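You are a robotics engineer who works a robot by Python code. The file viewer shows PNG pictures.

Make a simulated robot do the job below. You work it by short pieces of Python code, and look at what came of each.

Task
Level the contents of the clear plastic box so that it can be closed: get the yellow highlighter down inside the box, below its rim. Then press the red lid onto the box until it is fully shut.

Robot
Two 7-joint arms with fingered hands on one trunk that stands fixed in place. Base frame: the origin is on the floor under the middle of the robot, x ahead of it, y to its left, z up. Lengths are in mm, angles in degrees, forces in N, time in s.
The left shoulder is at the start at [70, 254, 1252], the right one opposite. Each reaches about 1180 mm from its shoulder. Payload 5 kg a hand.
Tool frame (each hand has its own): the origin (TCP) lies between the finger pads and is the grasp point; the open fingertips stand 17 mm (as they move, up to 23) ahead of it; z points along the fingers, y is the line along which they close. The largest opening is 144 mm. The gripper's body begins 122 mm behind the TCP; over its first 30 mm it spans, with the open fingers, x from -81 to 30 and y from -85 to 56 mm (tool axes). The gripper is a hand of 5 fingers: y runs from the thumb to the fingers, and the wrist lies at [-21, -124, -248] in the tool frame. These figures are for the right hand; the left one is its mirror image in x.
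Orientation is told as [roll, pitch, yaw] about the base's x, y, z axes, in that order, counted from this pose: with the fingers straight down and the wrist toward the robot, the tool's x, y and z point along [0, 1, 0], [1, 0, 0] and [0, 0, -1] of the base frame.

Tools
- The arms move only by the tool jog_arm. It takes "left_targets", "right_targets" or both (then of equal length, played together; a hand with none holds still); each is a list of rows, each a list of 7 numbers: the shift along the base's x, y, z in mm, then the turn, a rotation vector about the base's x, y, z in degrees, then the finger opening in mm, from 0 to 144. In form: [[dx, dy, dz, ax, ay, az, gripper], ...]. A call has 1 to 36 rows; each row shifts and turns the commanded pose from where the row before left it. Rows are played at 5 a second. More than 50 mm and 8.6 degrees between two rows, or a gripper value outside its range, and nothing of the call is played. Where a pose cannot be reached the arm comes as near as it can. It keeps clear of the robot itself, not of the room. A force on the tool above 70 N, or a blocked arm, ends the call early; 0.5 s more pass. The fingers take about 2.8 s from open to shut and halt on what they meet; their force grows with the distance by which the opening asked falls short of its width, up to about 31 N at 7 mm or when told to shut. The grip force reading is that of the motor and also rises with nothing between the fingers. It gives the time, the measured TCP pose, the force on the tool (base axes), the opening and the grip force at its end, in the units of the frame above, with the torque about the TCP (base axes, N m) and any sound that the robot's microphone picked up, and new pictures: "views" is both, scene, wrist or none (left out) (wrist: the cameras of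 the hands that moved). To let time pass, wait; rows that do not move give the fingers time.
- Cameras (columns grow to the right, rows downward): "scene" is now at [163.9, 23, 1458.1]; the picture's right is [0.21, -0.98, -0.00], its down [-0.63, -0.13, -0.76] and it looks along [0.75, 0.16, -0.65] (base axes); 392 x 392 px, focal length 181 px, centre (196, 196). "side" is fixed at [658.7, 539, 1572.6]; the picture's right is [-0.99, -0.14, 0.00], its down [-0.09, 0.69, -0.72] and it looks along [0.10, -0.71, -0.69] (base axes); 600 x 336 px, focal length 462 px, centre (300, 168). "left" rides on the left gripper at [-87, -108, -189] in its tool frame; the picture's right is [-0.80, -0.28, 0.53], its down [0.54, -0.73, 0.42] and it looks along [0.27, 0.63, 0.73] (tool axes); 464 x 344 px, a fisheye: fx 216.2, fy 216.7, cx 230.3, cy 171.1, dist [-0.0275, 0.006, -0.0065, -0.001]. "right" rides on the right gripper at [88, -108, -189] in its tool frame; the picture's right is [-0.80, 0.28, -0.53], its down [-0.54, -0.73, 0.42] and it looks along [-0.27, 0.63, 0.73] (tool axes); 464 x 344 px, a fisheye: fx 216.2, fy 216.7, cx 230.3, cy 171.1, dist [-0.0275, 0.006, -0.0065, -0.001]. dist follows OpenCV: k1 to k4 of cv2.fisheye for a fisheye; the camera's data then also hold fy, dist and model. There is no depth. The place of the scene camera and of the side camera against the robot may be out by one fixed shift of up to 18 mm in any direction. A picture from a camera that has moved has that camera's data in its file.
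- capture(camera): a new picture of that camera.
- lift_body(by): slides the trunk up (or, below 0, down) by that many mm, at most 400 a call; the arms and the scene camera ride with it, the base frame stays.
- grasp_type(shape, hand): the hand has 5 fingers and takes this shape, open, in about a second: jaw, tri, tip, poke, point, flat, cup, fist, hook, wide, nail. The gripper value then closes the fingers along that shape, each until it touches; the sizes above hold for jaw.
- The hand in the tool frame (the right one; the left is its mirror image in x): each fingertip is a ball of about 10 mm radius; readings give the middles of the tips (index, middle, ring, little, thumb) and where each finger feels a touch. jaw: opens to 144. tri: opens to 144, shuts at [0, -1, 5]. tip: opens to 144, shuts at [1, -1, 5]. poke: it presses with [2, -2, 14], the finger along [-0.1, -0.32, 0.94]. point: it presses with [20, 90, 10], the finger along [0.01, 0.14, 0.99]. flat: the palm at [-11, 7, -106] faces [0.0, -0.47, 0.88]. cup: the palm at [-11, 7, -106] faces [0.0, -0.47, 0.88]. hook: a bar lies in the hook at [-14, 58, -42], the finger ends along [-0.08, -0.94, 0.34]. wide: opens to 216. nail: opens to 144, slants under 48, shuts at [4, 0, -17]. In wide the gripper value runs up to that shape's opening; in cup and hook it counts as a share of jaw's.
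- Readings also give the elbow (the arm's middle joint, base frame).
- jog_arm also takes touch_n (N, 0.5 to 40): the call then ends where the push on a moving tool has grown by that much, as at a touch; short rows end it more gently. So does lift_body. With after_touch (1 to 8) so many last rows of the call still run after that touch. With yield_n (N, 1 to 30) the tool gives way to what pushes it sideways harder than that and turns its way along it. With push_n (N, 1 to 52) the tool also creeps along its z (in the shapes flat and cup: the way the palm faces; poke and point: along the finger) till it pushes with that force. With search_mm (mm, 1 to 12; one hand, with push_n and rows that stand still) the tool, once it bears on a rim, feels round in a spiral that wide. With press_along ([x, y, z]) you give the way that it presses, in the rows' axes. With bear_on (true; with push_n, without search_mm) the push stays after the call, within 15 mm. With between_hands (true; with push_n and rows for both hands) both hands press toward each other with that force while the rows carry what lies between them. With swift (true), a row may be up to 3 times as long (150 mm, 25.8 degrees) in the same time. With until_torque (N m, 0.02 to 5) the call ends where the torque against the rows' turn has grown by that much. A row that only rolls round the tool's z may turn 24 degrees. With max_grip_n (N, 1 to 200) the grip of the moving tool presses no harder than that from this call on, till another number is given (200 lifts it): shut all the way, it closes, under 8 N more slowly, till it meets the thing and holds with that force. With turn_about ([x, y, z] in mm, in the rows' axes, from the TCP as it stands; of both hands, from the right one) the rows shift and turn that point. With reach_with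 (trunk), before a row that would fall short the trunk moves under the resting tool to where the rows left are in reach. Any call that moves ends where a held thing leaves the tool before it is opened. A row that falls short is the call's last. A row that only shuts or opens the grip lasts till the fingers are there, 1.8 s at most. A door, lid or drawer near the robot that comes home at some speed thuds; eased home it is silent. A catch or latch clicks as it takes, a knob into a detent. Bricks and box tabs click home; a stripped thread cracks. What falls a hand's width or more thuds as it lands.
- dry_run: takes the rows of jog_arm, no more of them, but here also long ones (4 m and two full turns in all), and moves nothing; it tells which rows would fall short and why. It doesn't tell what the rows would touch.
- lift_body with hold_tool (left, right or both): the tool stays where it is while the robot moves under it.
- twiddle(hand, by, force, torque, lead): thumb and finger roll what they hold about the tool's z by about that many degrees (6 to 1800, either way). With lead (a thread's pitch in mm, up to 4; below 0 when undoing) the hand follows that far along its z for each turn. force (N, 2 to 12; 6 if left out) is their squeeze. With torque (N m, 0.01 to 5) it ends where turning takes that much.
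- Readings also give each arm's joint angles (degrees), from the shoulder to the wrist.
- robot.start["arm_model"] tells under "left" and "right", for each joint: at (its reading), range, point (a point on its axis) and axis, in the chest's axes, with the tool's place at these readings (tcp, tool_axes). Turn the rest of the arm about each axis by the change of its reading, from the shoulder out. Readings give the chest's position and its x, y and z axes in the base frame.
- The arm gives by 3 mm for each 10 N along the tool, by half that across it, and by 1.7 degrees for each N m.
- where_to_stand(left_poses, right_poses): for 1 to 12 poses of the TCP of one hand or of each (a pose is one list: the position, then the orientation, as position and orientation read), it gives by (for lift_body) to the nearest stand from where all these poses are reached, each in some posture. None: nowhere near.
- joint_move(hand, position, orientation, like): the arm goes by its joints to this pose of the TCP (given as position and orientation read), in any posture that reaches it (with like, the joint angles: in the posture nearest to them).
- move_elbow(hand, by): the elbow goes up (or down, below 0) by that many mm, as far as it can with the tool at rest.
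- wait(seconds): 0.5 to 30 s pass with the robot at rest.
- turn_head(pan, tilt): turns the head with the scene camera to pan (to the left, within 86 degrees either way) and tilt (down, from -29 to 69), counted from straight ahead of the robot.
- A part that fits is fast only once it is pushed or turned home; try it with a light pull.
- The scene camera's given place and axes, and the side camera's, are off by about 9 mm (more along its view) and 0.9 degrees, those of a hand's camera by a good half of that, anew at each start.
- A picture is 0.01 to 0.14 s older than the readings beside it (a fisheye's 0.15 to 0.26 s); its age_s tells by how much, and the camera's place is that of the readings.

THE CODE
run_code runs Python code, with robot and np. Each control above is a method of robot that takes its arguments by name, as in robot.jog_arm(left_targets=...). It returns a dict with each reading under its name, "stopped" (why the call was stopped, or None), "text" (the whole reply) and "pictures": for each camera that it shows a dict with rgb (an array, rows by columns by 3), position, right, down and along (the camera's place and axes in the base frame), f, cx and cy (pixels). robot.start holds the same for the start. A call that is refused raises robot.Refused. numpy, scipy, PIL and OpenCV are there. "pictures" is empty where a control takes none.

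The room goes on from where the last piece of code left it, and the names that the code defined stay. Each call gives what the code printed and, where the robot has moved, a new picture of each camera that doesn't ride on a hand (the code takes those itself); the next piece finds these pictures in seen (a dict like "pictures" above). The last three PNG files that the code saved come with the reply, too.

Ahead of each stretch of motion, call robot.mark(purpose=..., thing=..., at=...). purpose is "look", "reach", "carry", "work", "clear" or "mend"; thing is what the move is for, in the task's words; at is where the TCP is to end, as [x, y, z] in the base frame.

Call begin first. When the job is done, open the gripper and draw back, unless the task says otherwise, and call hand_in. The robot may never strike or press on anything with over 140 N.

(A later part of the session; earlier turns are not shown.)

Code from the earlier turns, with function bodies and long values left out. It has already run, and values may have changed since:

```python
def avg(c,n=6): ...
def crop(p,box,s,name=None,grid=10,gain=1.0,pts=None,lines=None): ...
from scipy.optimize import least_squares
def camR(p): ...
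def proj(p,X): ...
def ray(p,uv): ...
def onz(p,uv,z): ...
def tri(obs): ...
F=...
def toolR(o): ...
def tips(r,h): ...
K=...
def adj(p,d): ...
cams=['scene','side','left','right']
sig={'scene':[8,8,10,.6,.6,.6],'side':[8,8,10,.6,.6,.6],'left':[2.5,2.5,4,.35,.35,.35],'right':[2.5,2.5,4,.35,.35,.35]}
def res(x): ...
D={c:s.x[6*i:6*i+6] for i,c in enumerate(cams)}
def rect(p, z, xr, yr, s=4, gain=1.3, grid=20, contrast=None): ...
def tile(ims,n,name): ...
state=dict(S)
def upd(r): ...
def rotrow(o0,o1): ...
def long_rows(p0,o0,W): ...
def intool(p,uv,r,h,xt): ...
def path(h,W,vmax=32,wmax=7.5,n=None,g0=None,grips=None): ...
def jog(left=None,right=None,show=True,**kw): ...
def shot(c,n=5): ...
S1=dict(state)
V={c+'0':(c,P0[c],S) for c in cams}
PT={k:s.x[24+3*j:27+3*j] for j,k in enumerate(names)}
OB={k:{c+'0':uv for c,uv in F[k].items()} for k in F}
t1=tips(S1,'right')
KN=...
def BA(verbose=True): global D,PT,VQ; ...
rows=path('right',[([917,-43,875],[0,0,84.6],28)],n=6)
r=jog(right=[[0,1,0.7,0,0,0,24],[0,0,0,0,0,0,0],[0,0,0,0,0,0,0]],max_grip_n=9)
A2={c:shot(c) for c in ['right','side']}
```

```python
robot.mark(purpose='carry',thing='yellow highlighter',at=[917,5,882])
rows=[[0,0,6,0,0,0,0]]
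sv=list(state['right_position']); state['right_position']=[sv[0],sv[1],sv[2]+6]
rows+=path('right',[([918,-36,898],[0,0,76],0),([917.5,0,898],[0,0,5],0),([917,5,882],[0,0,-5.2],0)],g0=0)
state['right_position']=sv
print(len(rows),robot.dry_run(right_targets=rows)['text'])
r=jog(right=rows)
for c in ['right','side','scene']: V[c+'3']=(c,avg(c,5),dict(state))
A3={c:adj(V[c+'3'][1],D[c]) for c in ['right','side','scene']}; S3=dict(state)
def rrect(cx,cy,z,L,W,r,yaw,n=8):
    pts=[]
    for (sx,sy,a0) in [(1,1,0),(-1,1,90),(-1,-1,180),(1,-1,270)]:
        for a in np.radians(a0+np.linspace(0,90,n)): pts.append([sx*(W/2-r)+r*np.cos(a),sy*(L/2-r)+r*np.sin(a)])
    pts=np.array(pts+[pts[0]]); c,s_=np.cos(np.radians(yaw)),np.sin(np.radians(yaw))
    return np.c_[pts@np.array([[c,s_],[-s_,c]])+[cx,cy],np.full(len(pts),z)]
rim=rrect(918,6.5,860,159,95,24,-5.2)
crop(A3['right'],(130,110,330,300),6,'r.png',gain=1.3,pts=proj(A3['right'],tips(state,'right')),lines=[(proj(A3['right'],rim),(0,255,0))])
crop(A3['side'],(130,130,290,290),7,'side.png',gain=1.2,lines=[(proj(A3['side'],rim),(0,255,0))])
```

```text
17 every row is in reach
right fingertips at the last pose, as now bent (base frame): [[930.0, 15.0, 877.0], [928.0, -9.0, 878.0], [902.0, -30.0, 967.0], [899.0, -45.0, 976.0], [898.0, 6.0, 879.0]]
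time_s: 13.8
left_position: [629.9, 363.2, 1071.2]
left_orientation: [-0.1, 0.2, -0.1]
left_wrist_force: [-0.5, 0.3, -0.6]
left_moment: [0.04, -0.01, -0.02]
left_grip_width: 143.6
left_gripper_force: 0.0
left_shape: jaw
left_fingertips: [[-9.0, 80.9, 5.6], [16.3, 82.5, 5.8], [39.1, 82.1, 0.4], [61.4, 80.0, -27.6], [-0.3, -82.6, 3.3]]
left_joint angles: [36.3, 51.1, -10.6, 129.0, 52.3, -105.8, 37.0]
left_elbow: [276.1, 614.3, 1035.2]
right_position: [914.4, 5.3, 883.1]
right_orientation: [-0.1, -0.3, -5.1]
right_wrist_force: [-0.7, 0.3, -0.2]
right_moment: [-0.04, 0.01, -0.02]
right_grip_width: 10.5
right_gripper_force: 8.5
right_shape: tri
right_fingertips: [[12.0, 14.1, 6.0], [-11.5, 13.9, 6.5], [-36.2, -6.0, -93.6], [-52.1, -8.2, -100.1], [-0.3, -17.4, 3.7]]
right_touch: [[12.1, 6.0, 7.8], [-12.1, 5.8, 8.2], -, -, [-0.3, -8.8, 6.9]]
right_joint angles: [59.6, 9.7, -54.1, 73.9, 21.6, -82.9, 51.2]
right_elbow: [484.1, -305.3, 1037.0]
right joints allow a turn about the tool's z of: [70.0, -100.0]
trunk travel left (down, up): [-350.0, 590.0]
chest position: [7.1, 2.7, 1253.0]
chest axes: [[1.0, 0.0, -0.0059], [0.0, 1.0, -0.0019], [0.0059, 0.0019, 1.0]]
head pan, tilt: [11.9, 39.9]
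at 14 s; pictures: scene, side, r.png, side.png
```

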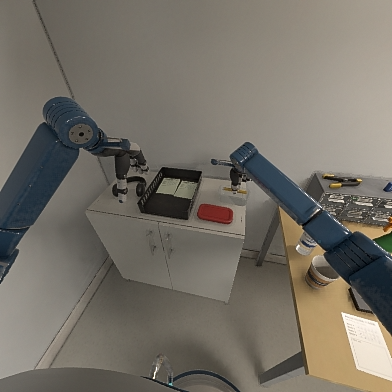

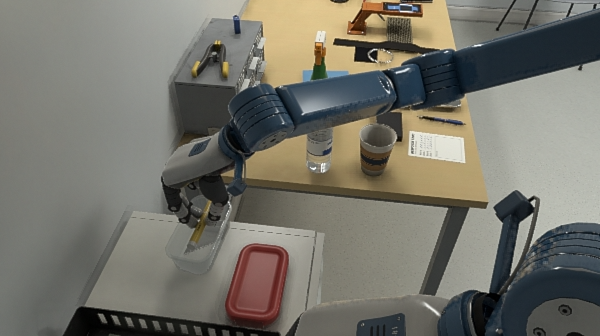

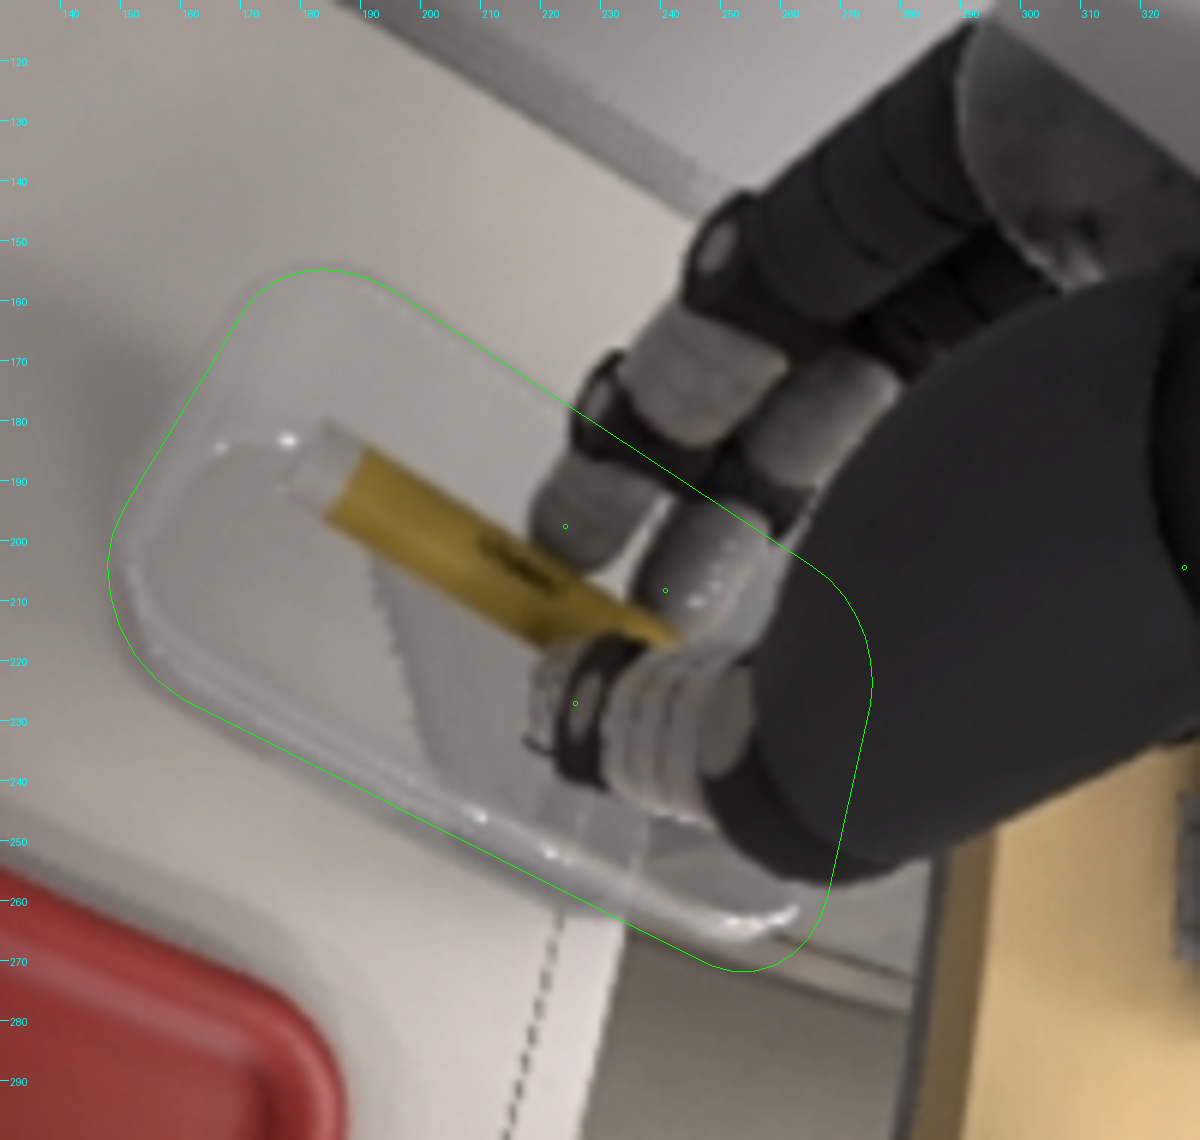

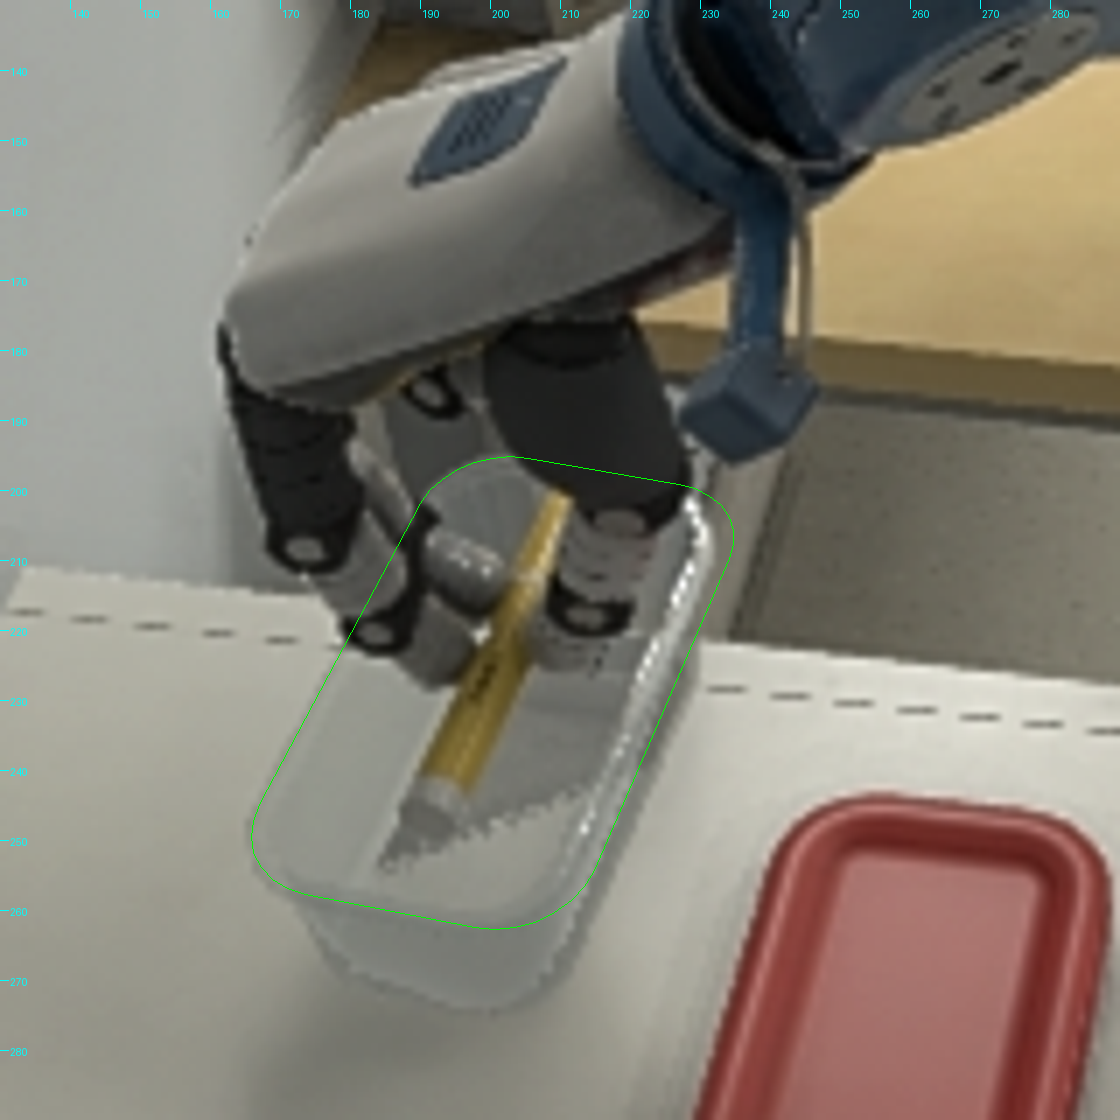

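```python
for v in ['right0','right1','right3']:
    c,p,st=V[v]; R=toolR(st['right_orientation'])
    print(v,R.T@(p['position']-st['right_position']),(R.T@camR(p).T).T.round(4).tolist())
for n,uv,xt in [('idx PIP',(173.3,208.2),21),('idx DIP',(183.5,220.5),21),('idx tip',(193.5,224),12),('th MP',(218.5,204.3),14),('th IP',(214,218),10),('th MP back',(228,201),0),('th IP back',(220.5,216),0),('idx PIP back',(168,207),12),('idx DIP back',(178.5,219),12)]:
    print(n,intool(A3['side'],uv,S3,'right',xt))
print(proj(A3['side'],tips(S3,'right')))
crop(A3['scene'],(205,150,265,215),16,'scene.png',gain=1.3,pts=proj(A3['scene'],tips(state,'right')))
tile([rect(A3[c],860,(830,1000),(-100,130),s=4,contrast=2.5) for c in ['right','side']],1,'a.png')
```

```text
right0 [  87.8 -107.1 -189.5] [[-0.7975, 0.2835, -0.5326], [-0.5416, -0.7254, 0.4249], [-0.2659, 0.6273, 0.732]]
right1 [  87.6 -107.6 -190. ] [[-0.7972, 0.283, -0.5333], [-0.5412, -0.7263, 0.4237], [-0.2674, 0.6264, 0.7322]]
right3 [  85.9 -106.6 -189.1] [[-0.7967, 0.2844, -0.5333], [-0.5421, -0.7263, 0.4226], [-0.2671, 0.6258, 0.7328]]
idx PIP [ 21.   40.9 -44. ]
idx DIP [ 21.   26.7 -12.7]
idx tip [12.  13.3  4.8]
th MP [ 14.  -46.9 -69.4]
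th IP [ 10.  -30.8 -22.6]
th MP back [  0.  -59.4 -66. ]
th IP back [  0.  -39.5 -19. ]
idx PIP back [ 12.   57.7 -32.9]
idx DIP back [12.  42.6 -2.1]
[[193.2 224.3]
 [198.  215.3]
 [205.1 171.5]
 [208.9 163.3]
 [211.  221.6]]
at 14 s; pictures: scene.png, a.png
```

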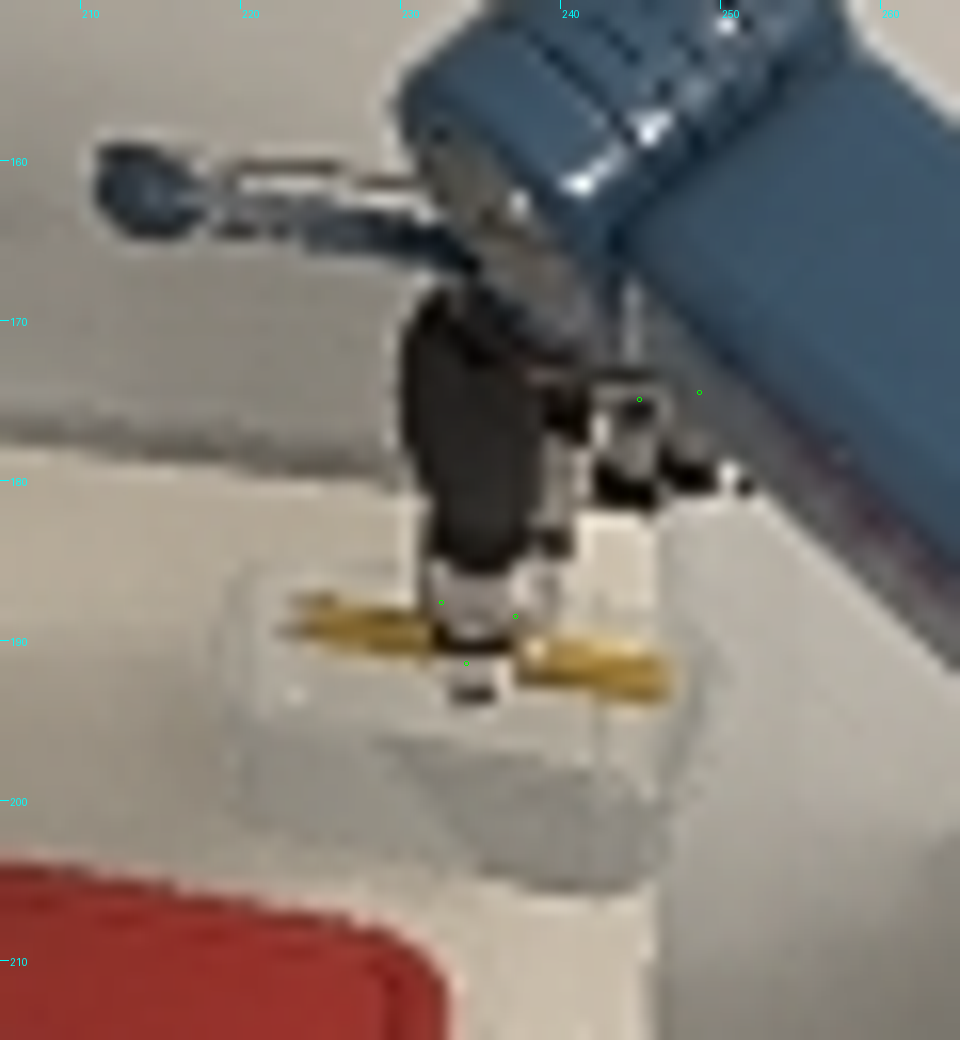

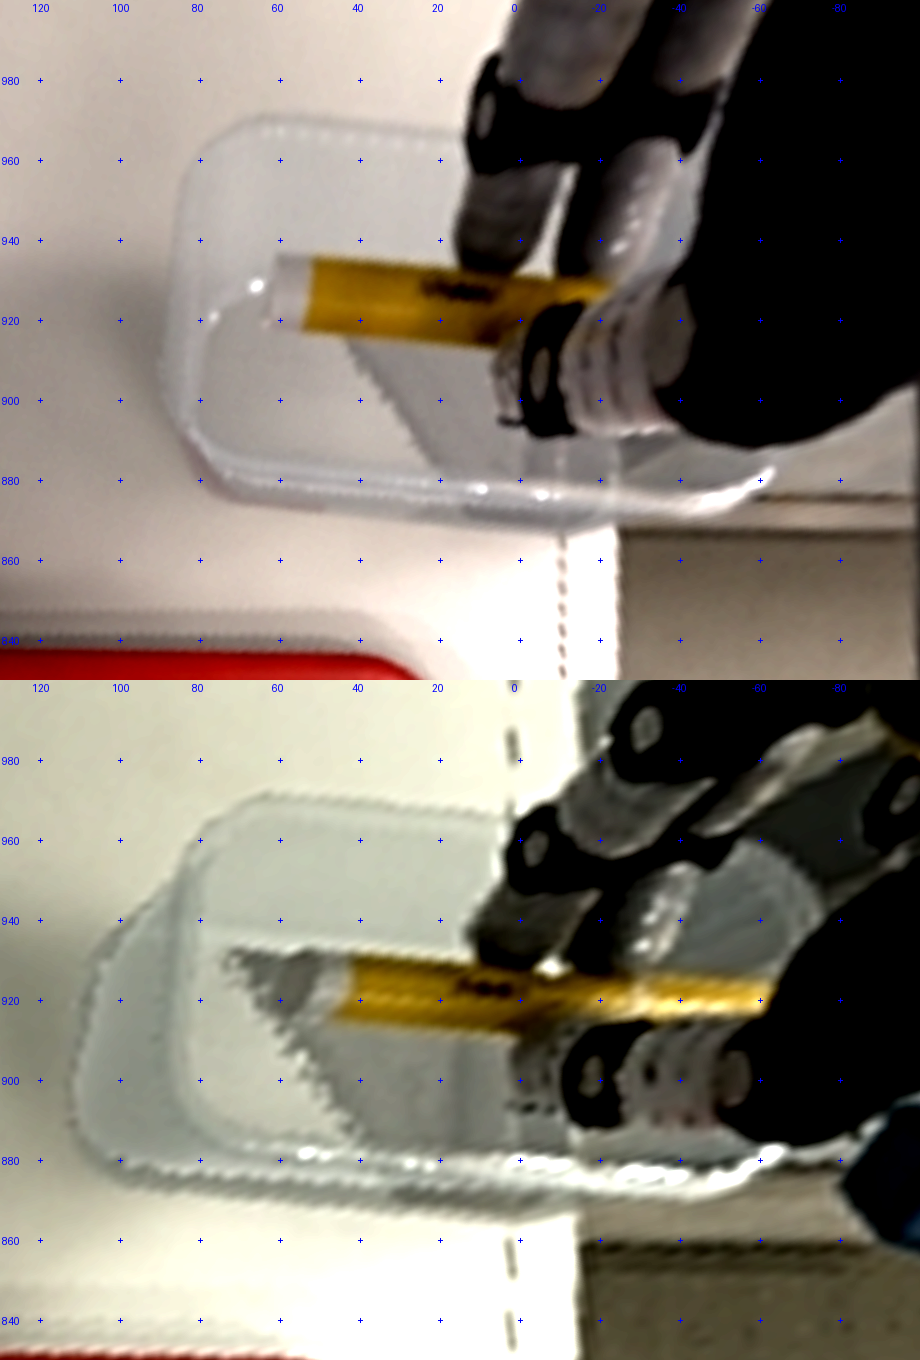

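```python
robot.mark(purpose='carry',thing='yellow highlighter',at=[916.5,8,843])
rows=[[1,1.5,-5,0,0,0,0],[1,1.5,-9,0,0,0,0],[0,0,-10,0,0,0,0],[0,0,-8,0,0,0,0],[0,0,-5,0,0,0,0],[0,0,-3,0,0,0,0]]
r=jog(right=rows,touch_n=2)
A4={c:shot(c) for c in ['right','side']}
rim=rrect(919.5,7,860,159,93,24,-5.2)
crop(A4['right'],(130,110,330,300),6,'r.png',gain=1.5,lines=[(proj(A4['right'],rim),(0,255,0))])
crop(A4['side'],(130,130,290,290),7,'side.png',gain=1.2,lines=[(proj(A4['side'],rim),(0,255,0))])
```

```text
time_s: 15.8
left_position: [630.1, 363.1, 1071.1]
left_orientation: [-0.1, 0.2, -0.1]
left_wrist_force: [0.1, 0.1, -0.7]
left_moment: [0.04, -0.01, 0.01]
left_grip_width: 143.6
left_gripper_force: 0.0
left_shape: jaw
left_fingertips: [[-9.0, 80.9, 5.6], [16.3, 82.5, 5.8], [39.1, 82.1, 0.4], [61.4, 80.0, -27.6], [-0.3, -82.6, 3.3]]
left_joint angles: [36.4, 51.1, -10.7, 128.9, 52.3, -105.8, 37.0]
left_elbow: [276.1, 614.3, 1035.2]
right_position: [917.7, 7.1, 856.3]
right_orientation: [-0.1, -0.3, -5.1]
right_wrist_force: [0.0, 1.1, 0.3]
right_moment: [0.01, 0.04, -0.01]
right_grip_width: 10.2
right_gripper_force: 9.2
right_shape: tri
right_fingertips: [[12.0, 14.1, 6.0], [-11.6, 12.8, 5.1], [-36.2, -6.0, -93.6], [-52.1, -8.2, -100.1], [0.8, -16.6, 3.7]]
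right_touch: [[13.3, 7.9, 7.5], [-12.1, 5.6, 6.8], -, -, [0.8, -10.4, 6.2]]
right_joint angles: [58.3, 9.1, -54.4, 72.0, 20.4, -80.6, 51.3]
right_elbow: [477.9, -298.7, 1024.1]
right joints allow a turn about the tool's z of: [70.0, -100.0]
trunk travel left (down, up): [-351.0, 589.0]
chest position: [7.1, 2.7, 1252.9]
chest axes: [[1.0, 0.0, -0.0059], [0.0, 1.0, -0.0019], [0.0059, 0.0019, 1.0]]
head pan, tilt: [11.9, 39.9]
stopped in row 5 (right hand): the force on the tool changed by as much as was asked; the commanded pose now lies on the row's line, as far along as the tool got
at 16 s; pictures: scene, side, r.png, side.png
```

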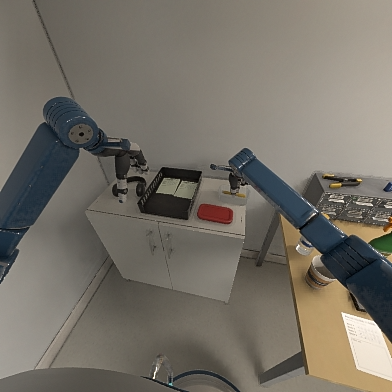

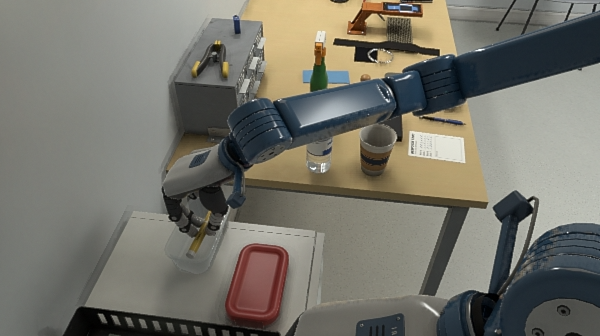

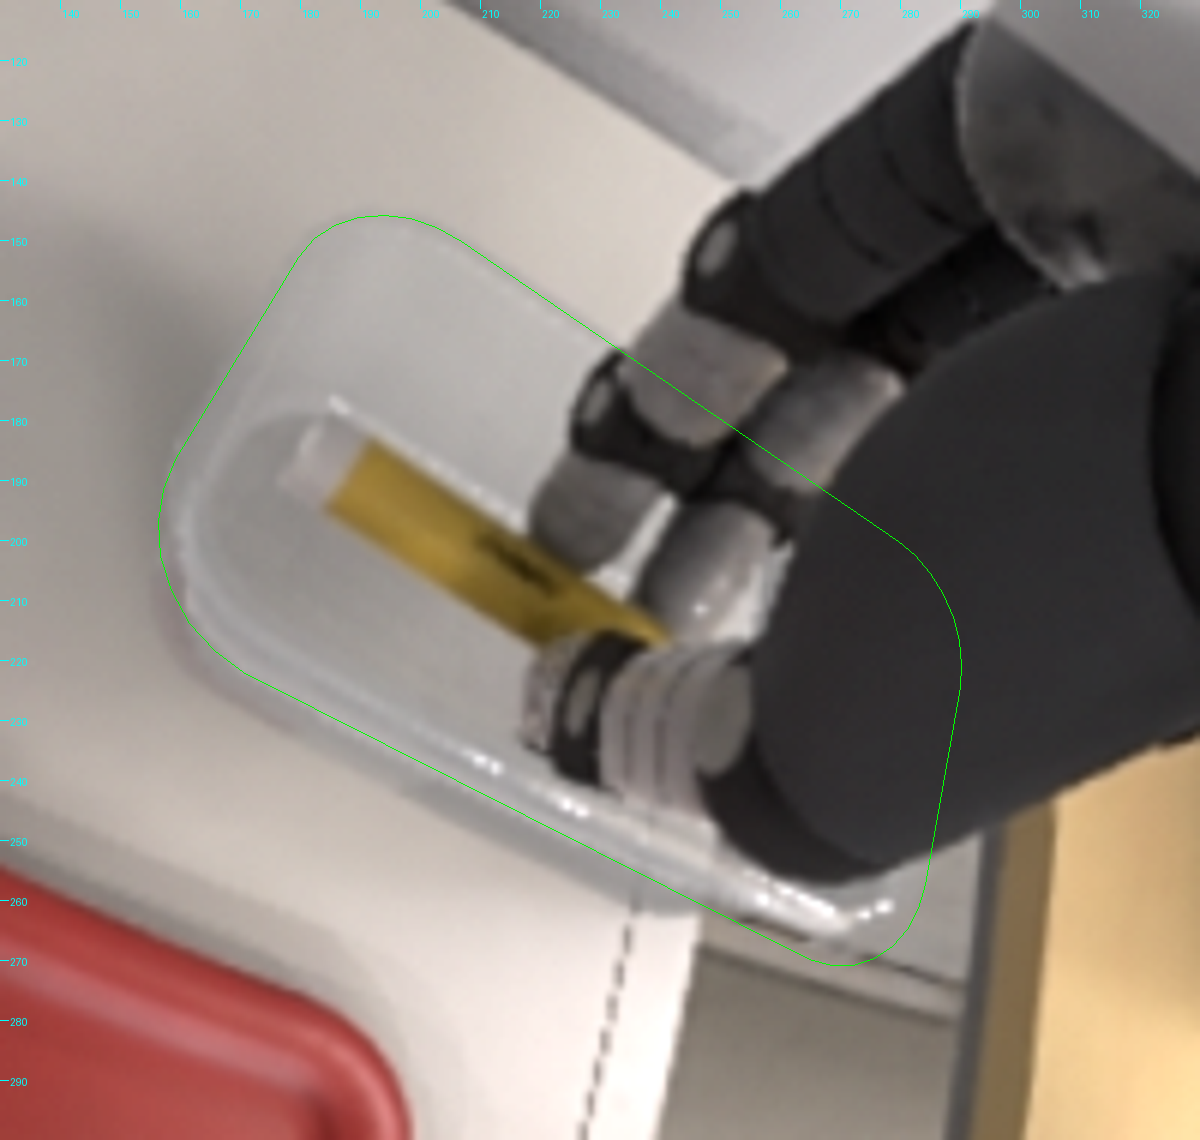

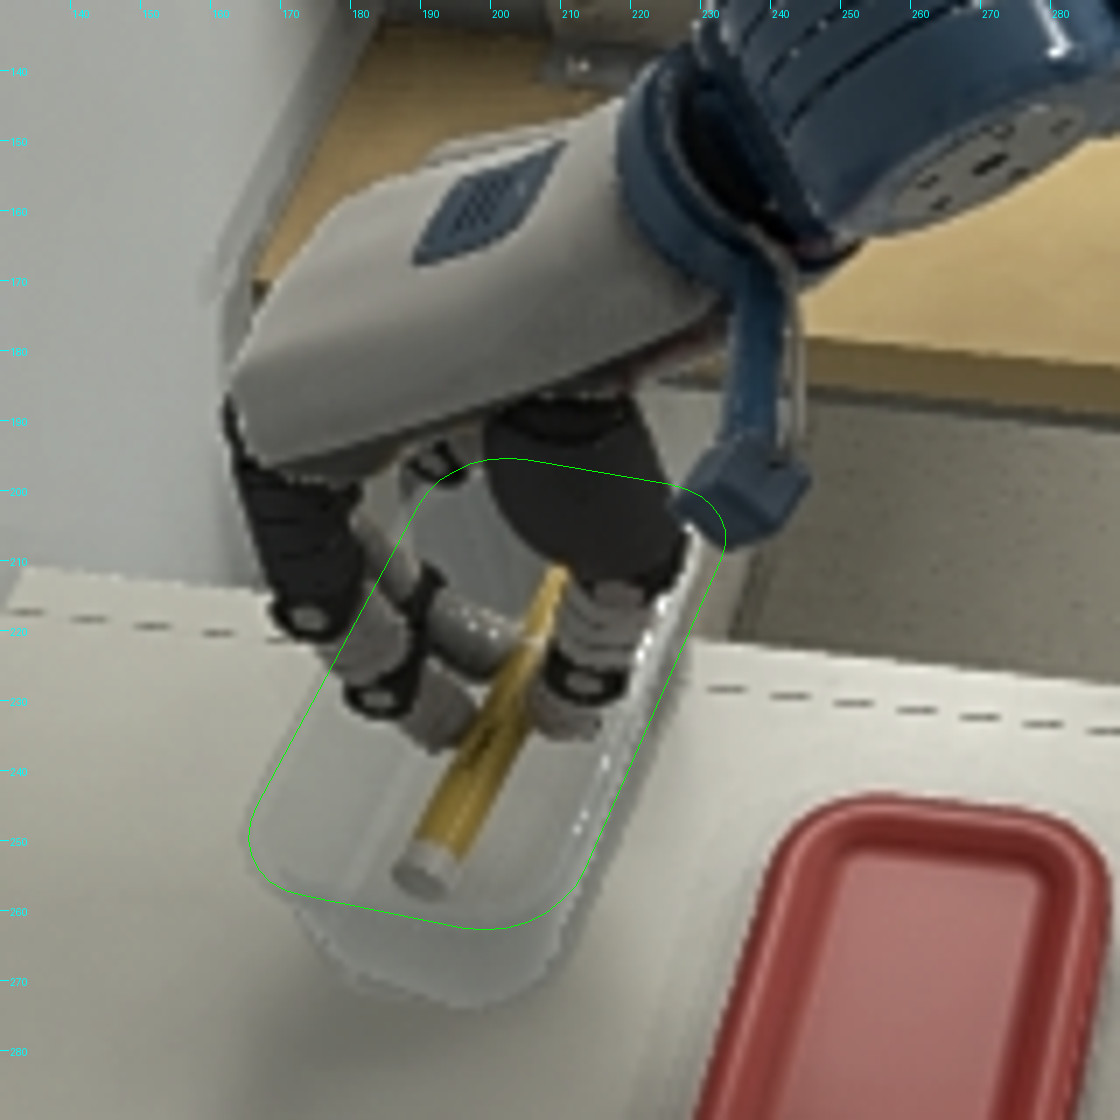

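```python
S4=dict(state)
tile([rect(A[c],860,(850,990),(-90,120),s=3,contrast=2.5) for c in ['right','side'] for A in (A3,A4)],2,'a.png')
crop(A4['side'],(160,190,240,280),12,'side.png',gain=1.5,pts=proj(A4['side'],tips(state,'right')))
print(tri([(A4['side'],(190,254.5)),(A4['right'],(180.3,185))]))
```

```text
(array([922.4,  68.6, 852.4]), [array([0.7, 0.6]), array([ 1.2, -1.1])])
at 16 s; pictures: a.png, side.png
```

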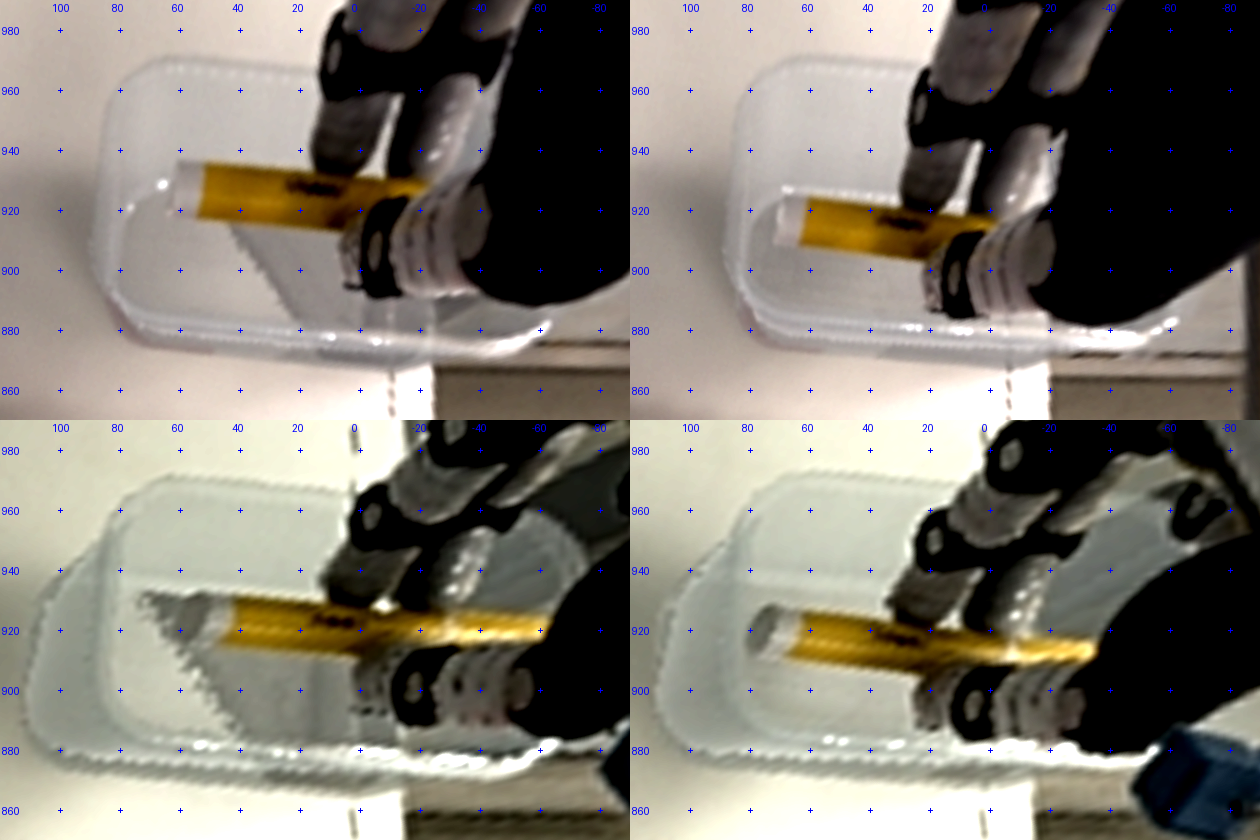

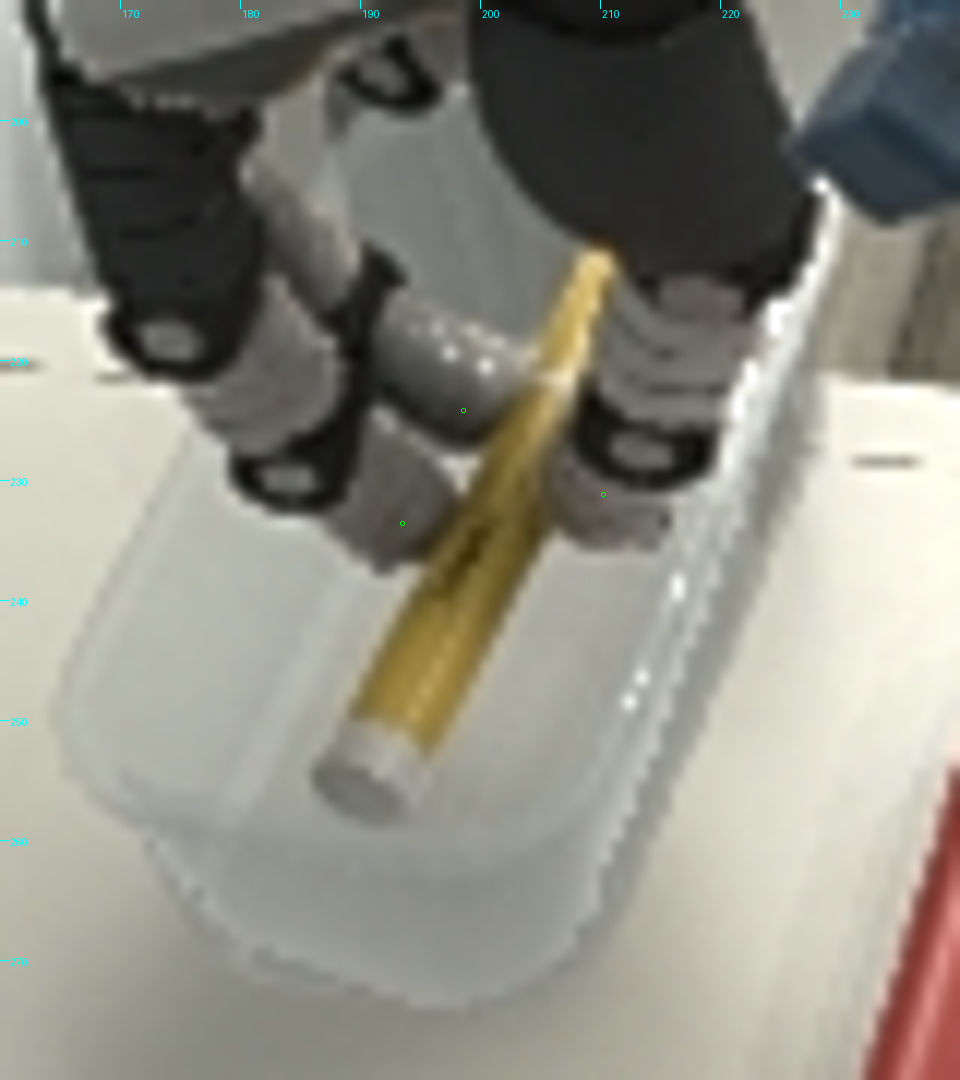

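```python
robot.mark(purpose='clear',thing='yellow highlighter',at=[915,7,854])
r=jog(right=[[-2.5,0,-2,0,0,0,0],[0,0,0,0,0,0,21],[0,0,0,0,0,0,21]])
A5={c:shot(c) for c in ['right','side']}
crop(A5['right'],(130,110,330,300),6,'r.png',gain=1.5)
crop(A5['side'],(130,130,290,290),7,'side.png',gain=1.2)
```

```text
time_s: 17.6
left_position: [629.5, 363.1, 1071.5]
left_orientation: [-0.1, 0.2, -0.1]
left_wrist_force: [-0.5, -0.4, -0.1]
left_mean force: [-0.2, 0.09, 0.14]
left_moment: [0.01, 0.01, 0.0]
left_grip_width: 143.6
left_gripper_force: 0.0
left_shape: jaw
left_fingertips: [[-9.0, 80.9, 5.6], [16.3, 82.5, 5.8], [39.1, 82.1, 0.4], [61.4, 80.0, -27.6], [-0.3, -82.6, 3.3]]
left_joint angles: [36.3, 51.1, -10.7, 128.9, 52.3, -105.7, 37.0]
left_elbow: [276.1, 614.3, 1035.2]
right_position: [915.7, 7.5, 860.4]
right_orientation: [-0.2, -0.9, -5.3]
right_wrist_force: [0.4, -0.2, 9.4]
right_mean force: [0.86, 0.28, 5.97]
right_moment: [-0.1, -0.24, -0.14]
right_grip_width: 23.6
right_gripper_force: 0.2
right_shape: tri
right_fingertips: [[13.8, 18.8, 5.5], [-13.5, 16.9, 4.5], [-36.2, -6.0, -93.6], [-52.1, -8.2, -100.1], [1.1, -19.9, 3.1]]
right_touch: [-, [-12.2, 42.8, 1.0], -, -, [1.2, -33.5, 0.9]]
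right_joint angles: [58.2, 9.2, -54.4, 72.6, 19.9, -80.8, 51.6]
right_elbow: [478.7, -302.1, 1022.4]
right joints allow a turn about the tool's z of: [70.0, -100.0]
trunk travel left (down, up): [-351.0, 589.0]
chest position: [6.1, 1.6, 1253.1]
chest axes: [[1.0, -0.0001, -0.005], [0.0001, 1.0, -0.0018], [0.005, 0.0018, 1.0]]
head pan, tilt: [11.9, 39.9]
at 18 s; pictures: scene, side, r.png, side.png
```

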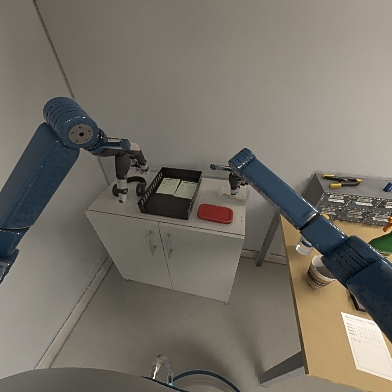

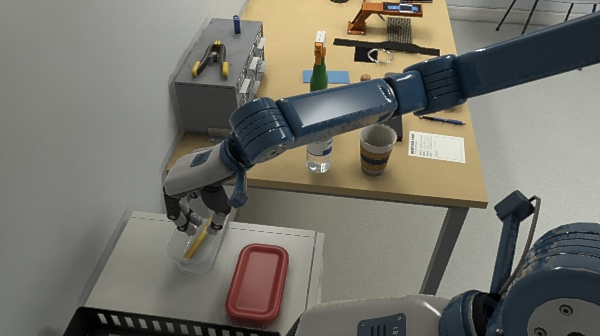

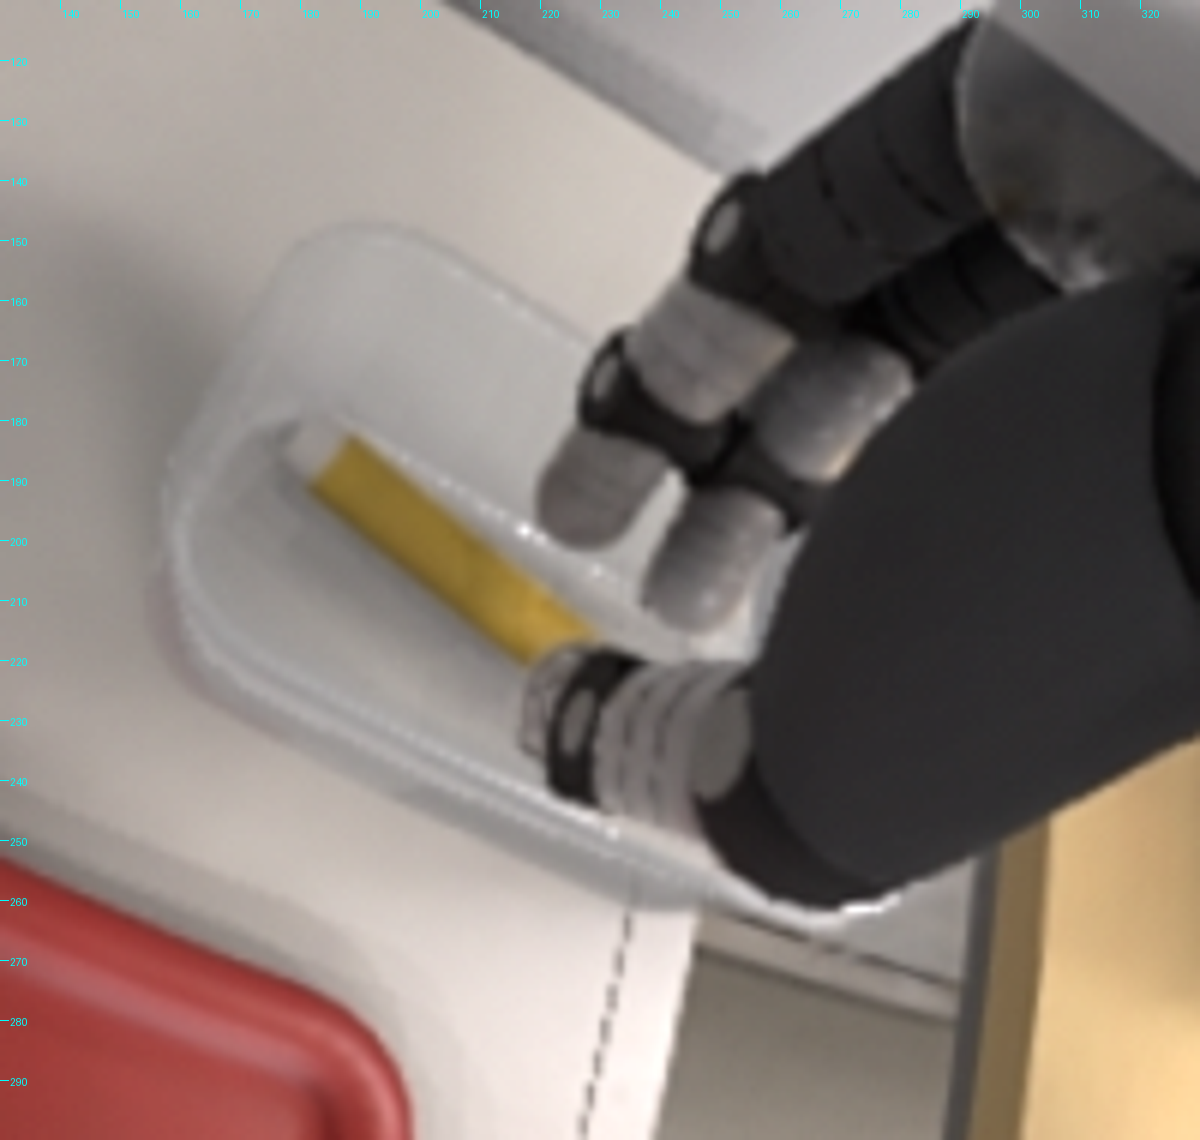

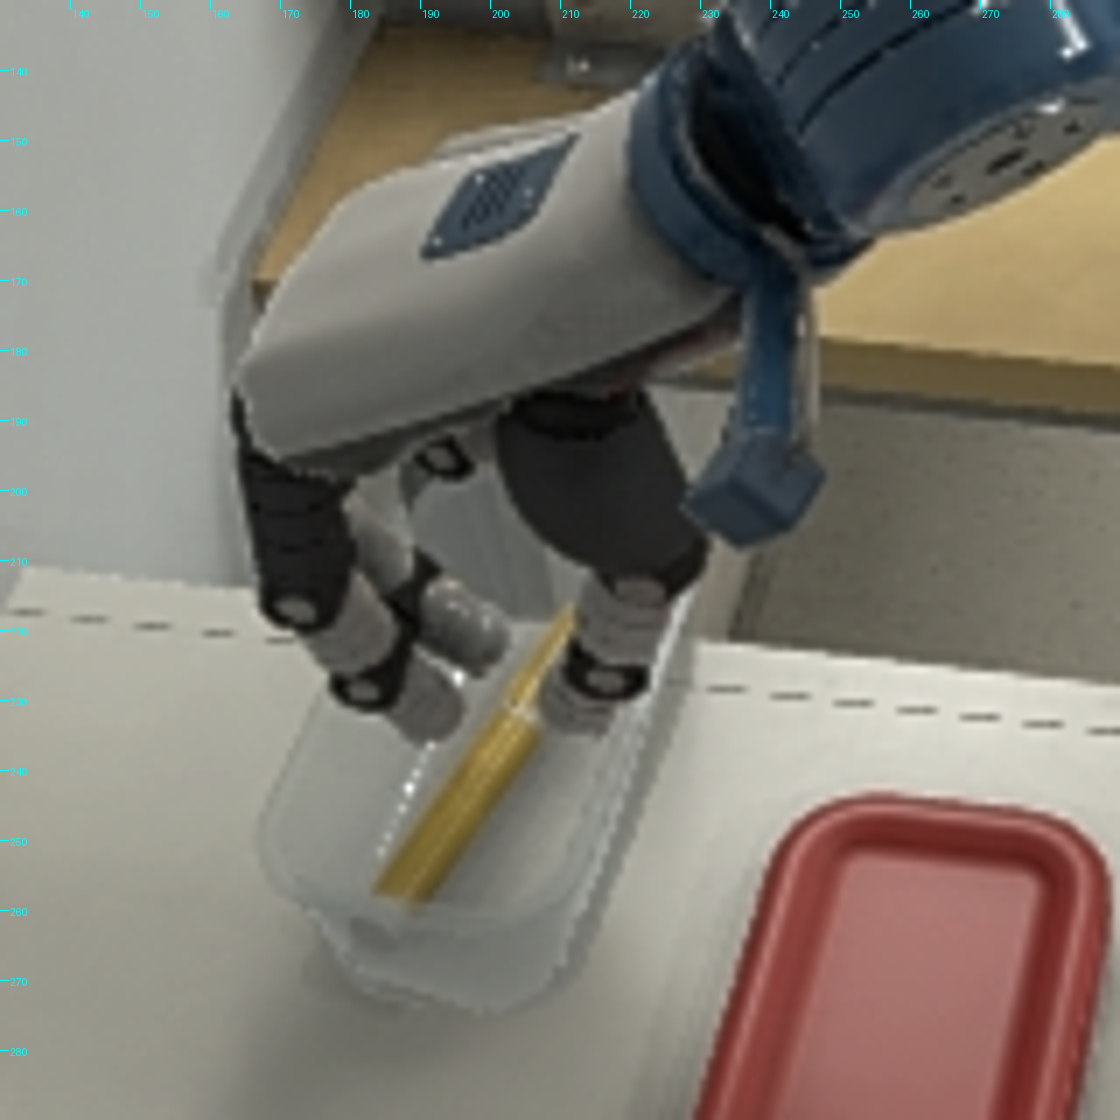

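```python
robot.mark(purpose='clear',thing='yellow highlighter',at=[815,-215,1020])
rows=[[0,0,5,0,0,0,12],[0,0,8,0,0,0,12],[0,0,14,0,0,0,12],[0,0,22,0,0,0,12]]
sv=(list(state['right_position']),list(state['right_orientation']))
state['right_position']=[915,7,903]; state['right_orientation']=[0,0,-5.2]
rest=path('right',[([897,-35,965],[0,0,-2],30),([815,-215,1020],[0,0,10],70)],g0=12,n=11)
state['right_position'],state['right_orientation']=sv
# keep the upward speed through the join
rest=[list(np.r_[np.array(rest[0][:6])+rest[1][:6],rest[1][6]])]+rest[2:]
rows+=[[float(x) for x in a] for a in rest]
print(np.array(rows)); print(robot.dry_run(right_targets=rows)['text'])
r=jog(right=rows)
for c in cams: V[c+'6']=(c,avg(c,6),dict(state))
A6={c:adj(V[c+'6'][1],D[c]) for c in cams}; S6=dict(state)
crop(A6['right'],(20,60,220,260),6,'r.png',gain=1.4,pts=proj(A6['right'],np.array(list(PT.values()))))
crop(A6['side'],(150,180,310,336),7,'side.png',gain=1.2)
tile([rect(A6[c],860,(830,1000),(-100,130),s=3,contrast=2.5) for c in cams],2,'a.png')
```

```text
[[  0.    0.    5.    0.    0.    0.   12. ]
 [  0.    0.    8.    0.    0.    0.   12. ]
 [  0.    0.   14.    0.    0.    0.   12. ]
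 [  0.    0.   22.    0.    0.    0.   12. ]
 [ -5.8 -13.8  27.    0.    0.    1.1  18.9]
 [ -7.7 -17.8  25.8   0.    0.    1.3  26.3]
 [ -9.8 -22.4  16.9   0.    0.    1.6  33.8]
 [-11.1 -25.   13.9   0.    0.    1.8  41.1]
 [-12.5 -27.6  12.2   0.    0.    1.9  48.1]
 [-13.8 -30.3  10.    0.    0.    2.   54.9]
 [-15.2 -33.1   7.1   0.    0.    2.2  61.4]
 [-12.4 -26.8   3.1   0.    0.    1.7  66. ]
 [ -8.2 -17.7   0.9   0.    0.    1.1  68.9]
 [ -3.5  -7.5   0.1   0.    0.    0.5  70. ]]
every row is in reach
right fingertips at the last pose, as now bent (base frame): [[831.0, -199.0, 1017.0], [834.0, -225.0, 1018.0], [815.0, -251.0, 1115.0], [816.0, -267.0, 1122.0], [795.0, -217.0, 1018.0]]
time_s: 18.7
left_position: [630.1, 363.1, 1071.3]
left_orientation: [-0.1, 0.2, -0.1]
left_wrist_force: [-0.4, -0.3, -1.0]
left_moment: [0.0, -0.02, 0.01]
left_grip_width: 143.6
left_gripper_force: 0.1
left_shape: jaw
left_fingertips: [[-9.0, 80.9, 5.6], [16.3, 82.5, 5.8], [39.1, 82.1, 0.4], [61.4, 80.0, -27.6], [-0.3, -82.6, 3.3]]
left_joint angles: [36.4, 51.1, -10.7, 129.0, 52.3, -105.8, 37.0]
left_elbow: [276.1, 614.3, 1035.2]
right_position: [914.7, 6.3, 863.1]
right_orientation: [-0.2, -0.2, -5.0]
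right_wrist_force: [-0.2, 0.9, -0.3]
right_moment: [-0.02, 0.0, -0.02]
right_grip_width: 13.0
right_gripper_force: 8.7
right_shape: tri
right_fingertips: [[11.4, 10.4, 3.6], [-12.7, 12.6, 3.7], [-35.1, -8.7, -90.1], [-52.0, -8.8, -97.9], [1.2, -10.0, 2.5]]
right_joint angles: [58.3, 9.3, -54.0, 73.0, 20.4, -81.5, 51.2]
right_elbow: [480.7, -301.8, 1024.2]
right joints allow a turn about the tool's z of: [70.0, -100.0]
trunk travel left (down, up): [-351.0, 589.0]
chest position: [7.5, 2.8, 1253.2]
chest axes: [[1.0, 0.0, -0.0059], [0.0, 1.0, -0.0018], [0.0059, 0.0018, 1.0]]
head pan, tilt: [11.9, 39.9]
stopped in row 3 (right hand): the held thing left the tool; the commanded pose is now the measured one
at 19 s; pictures: scene, side, r.png, side.png, a.png
```

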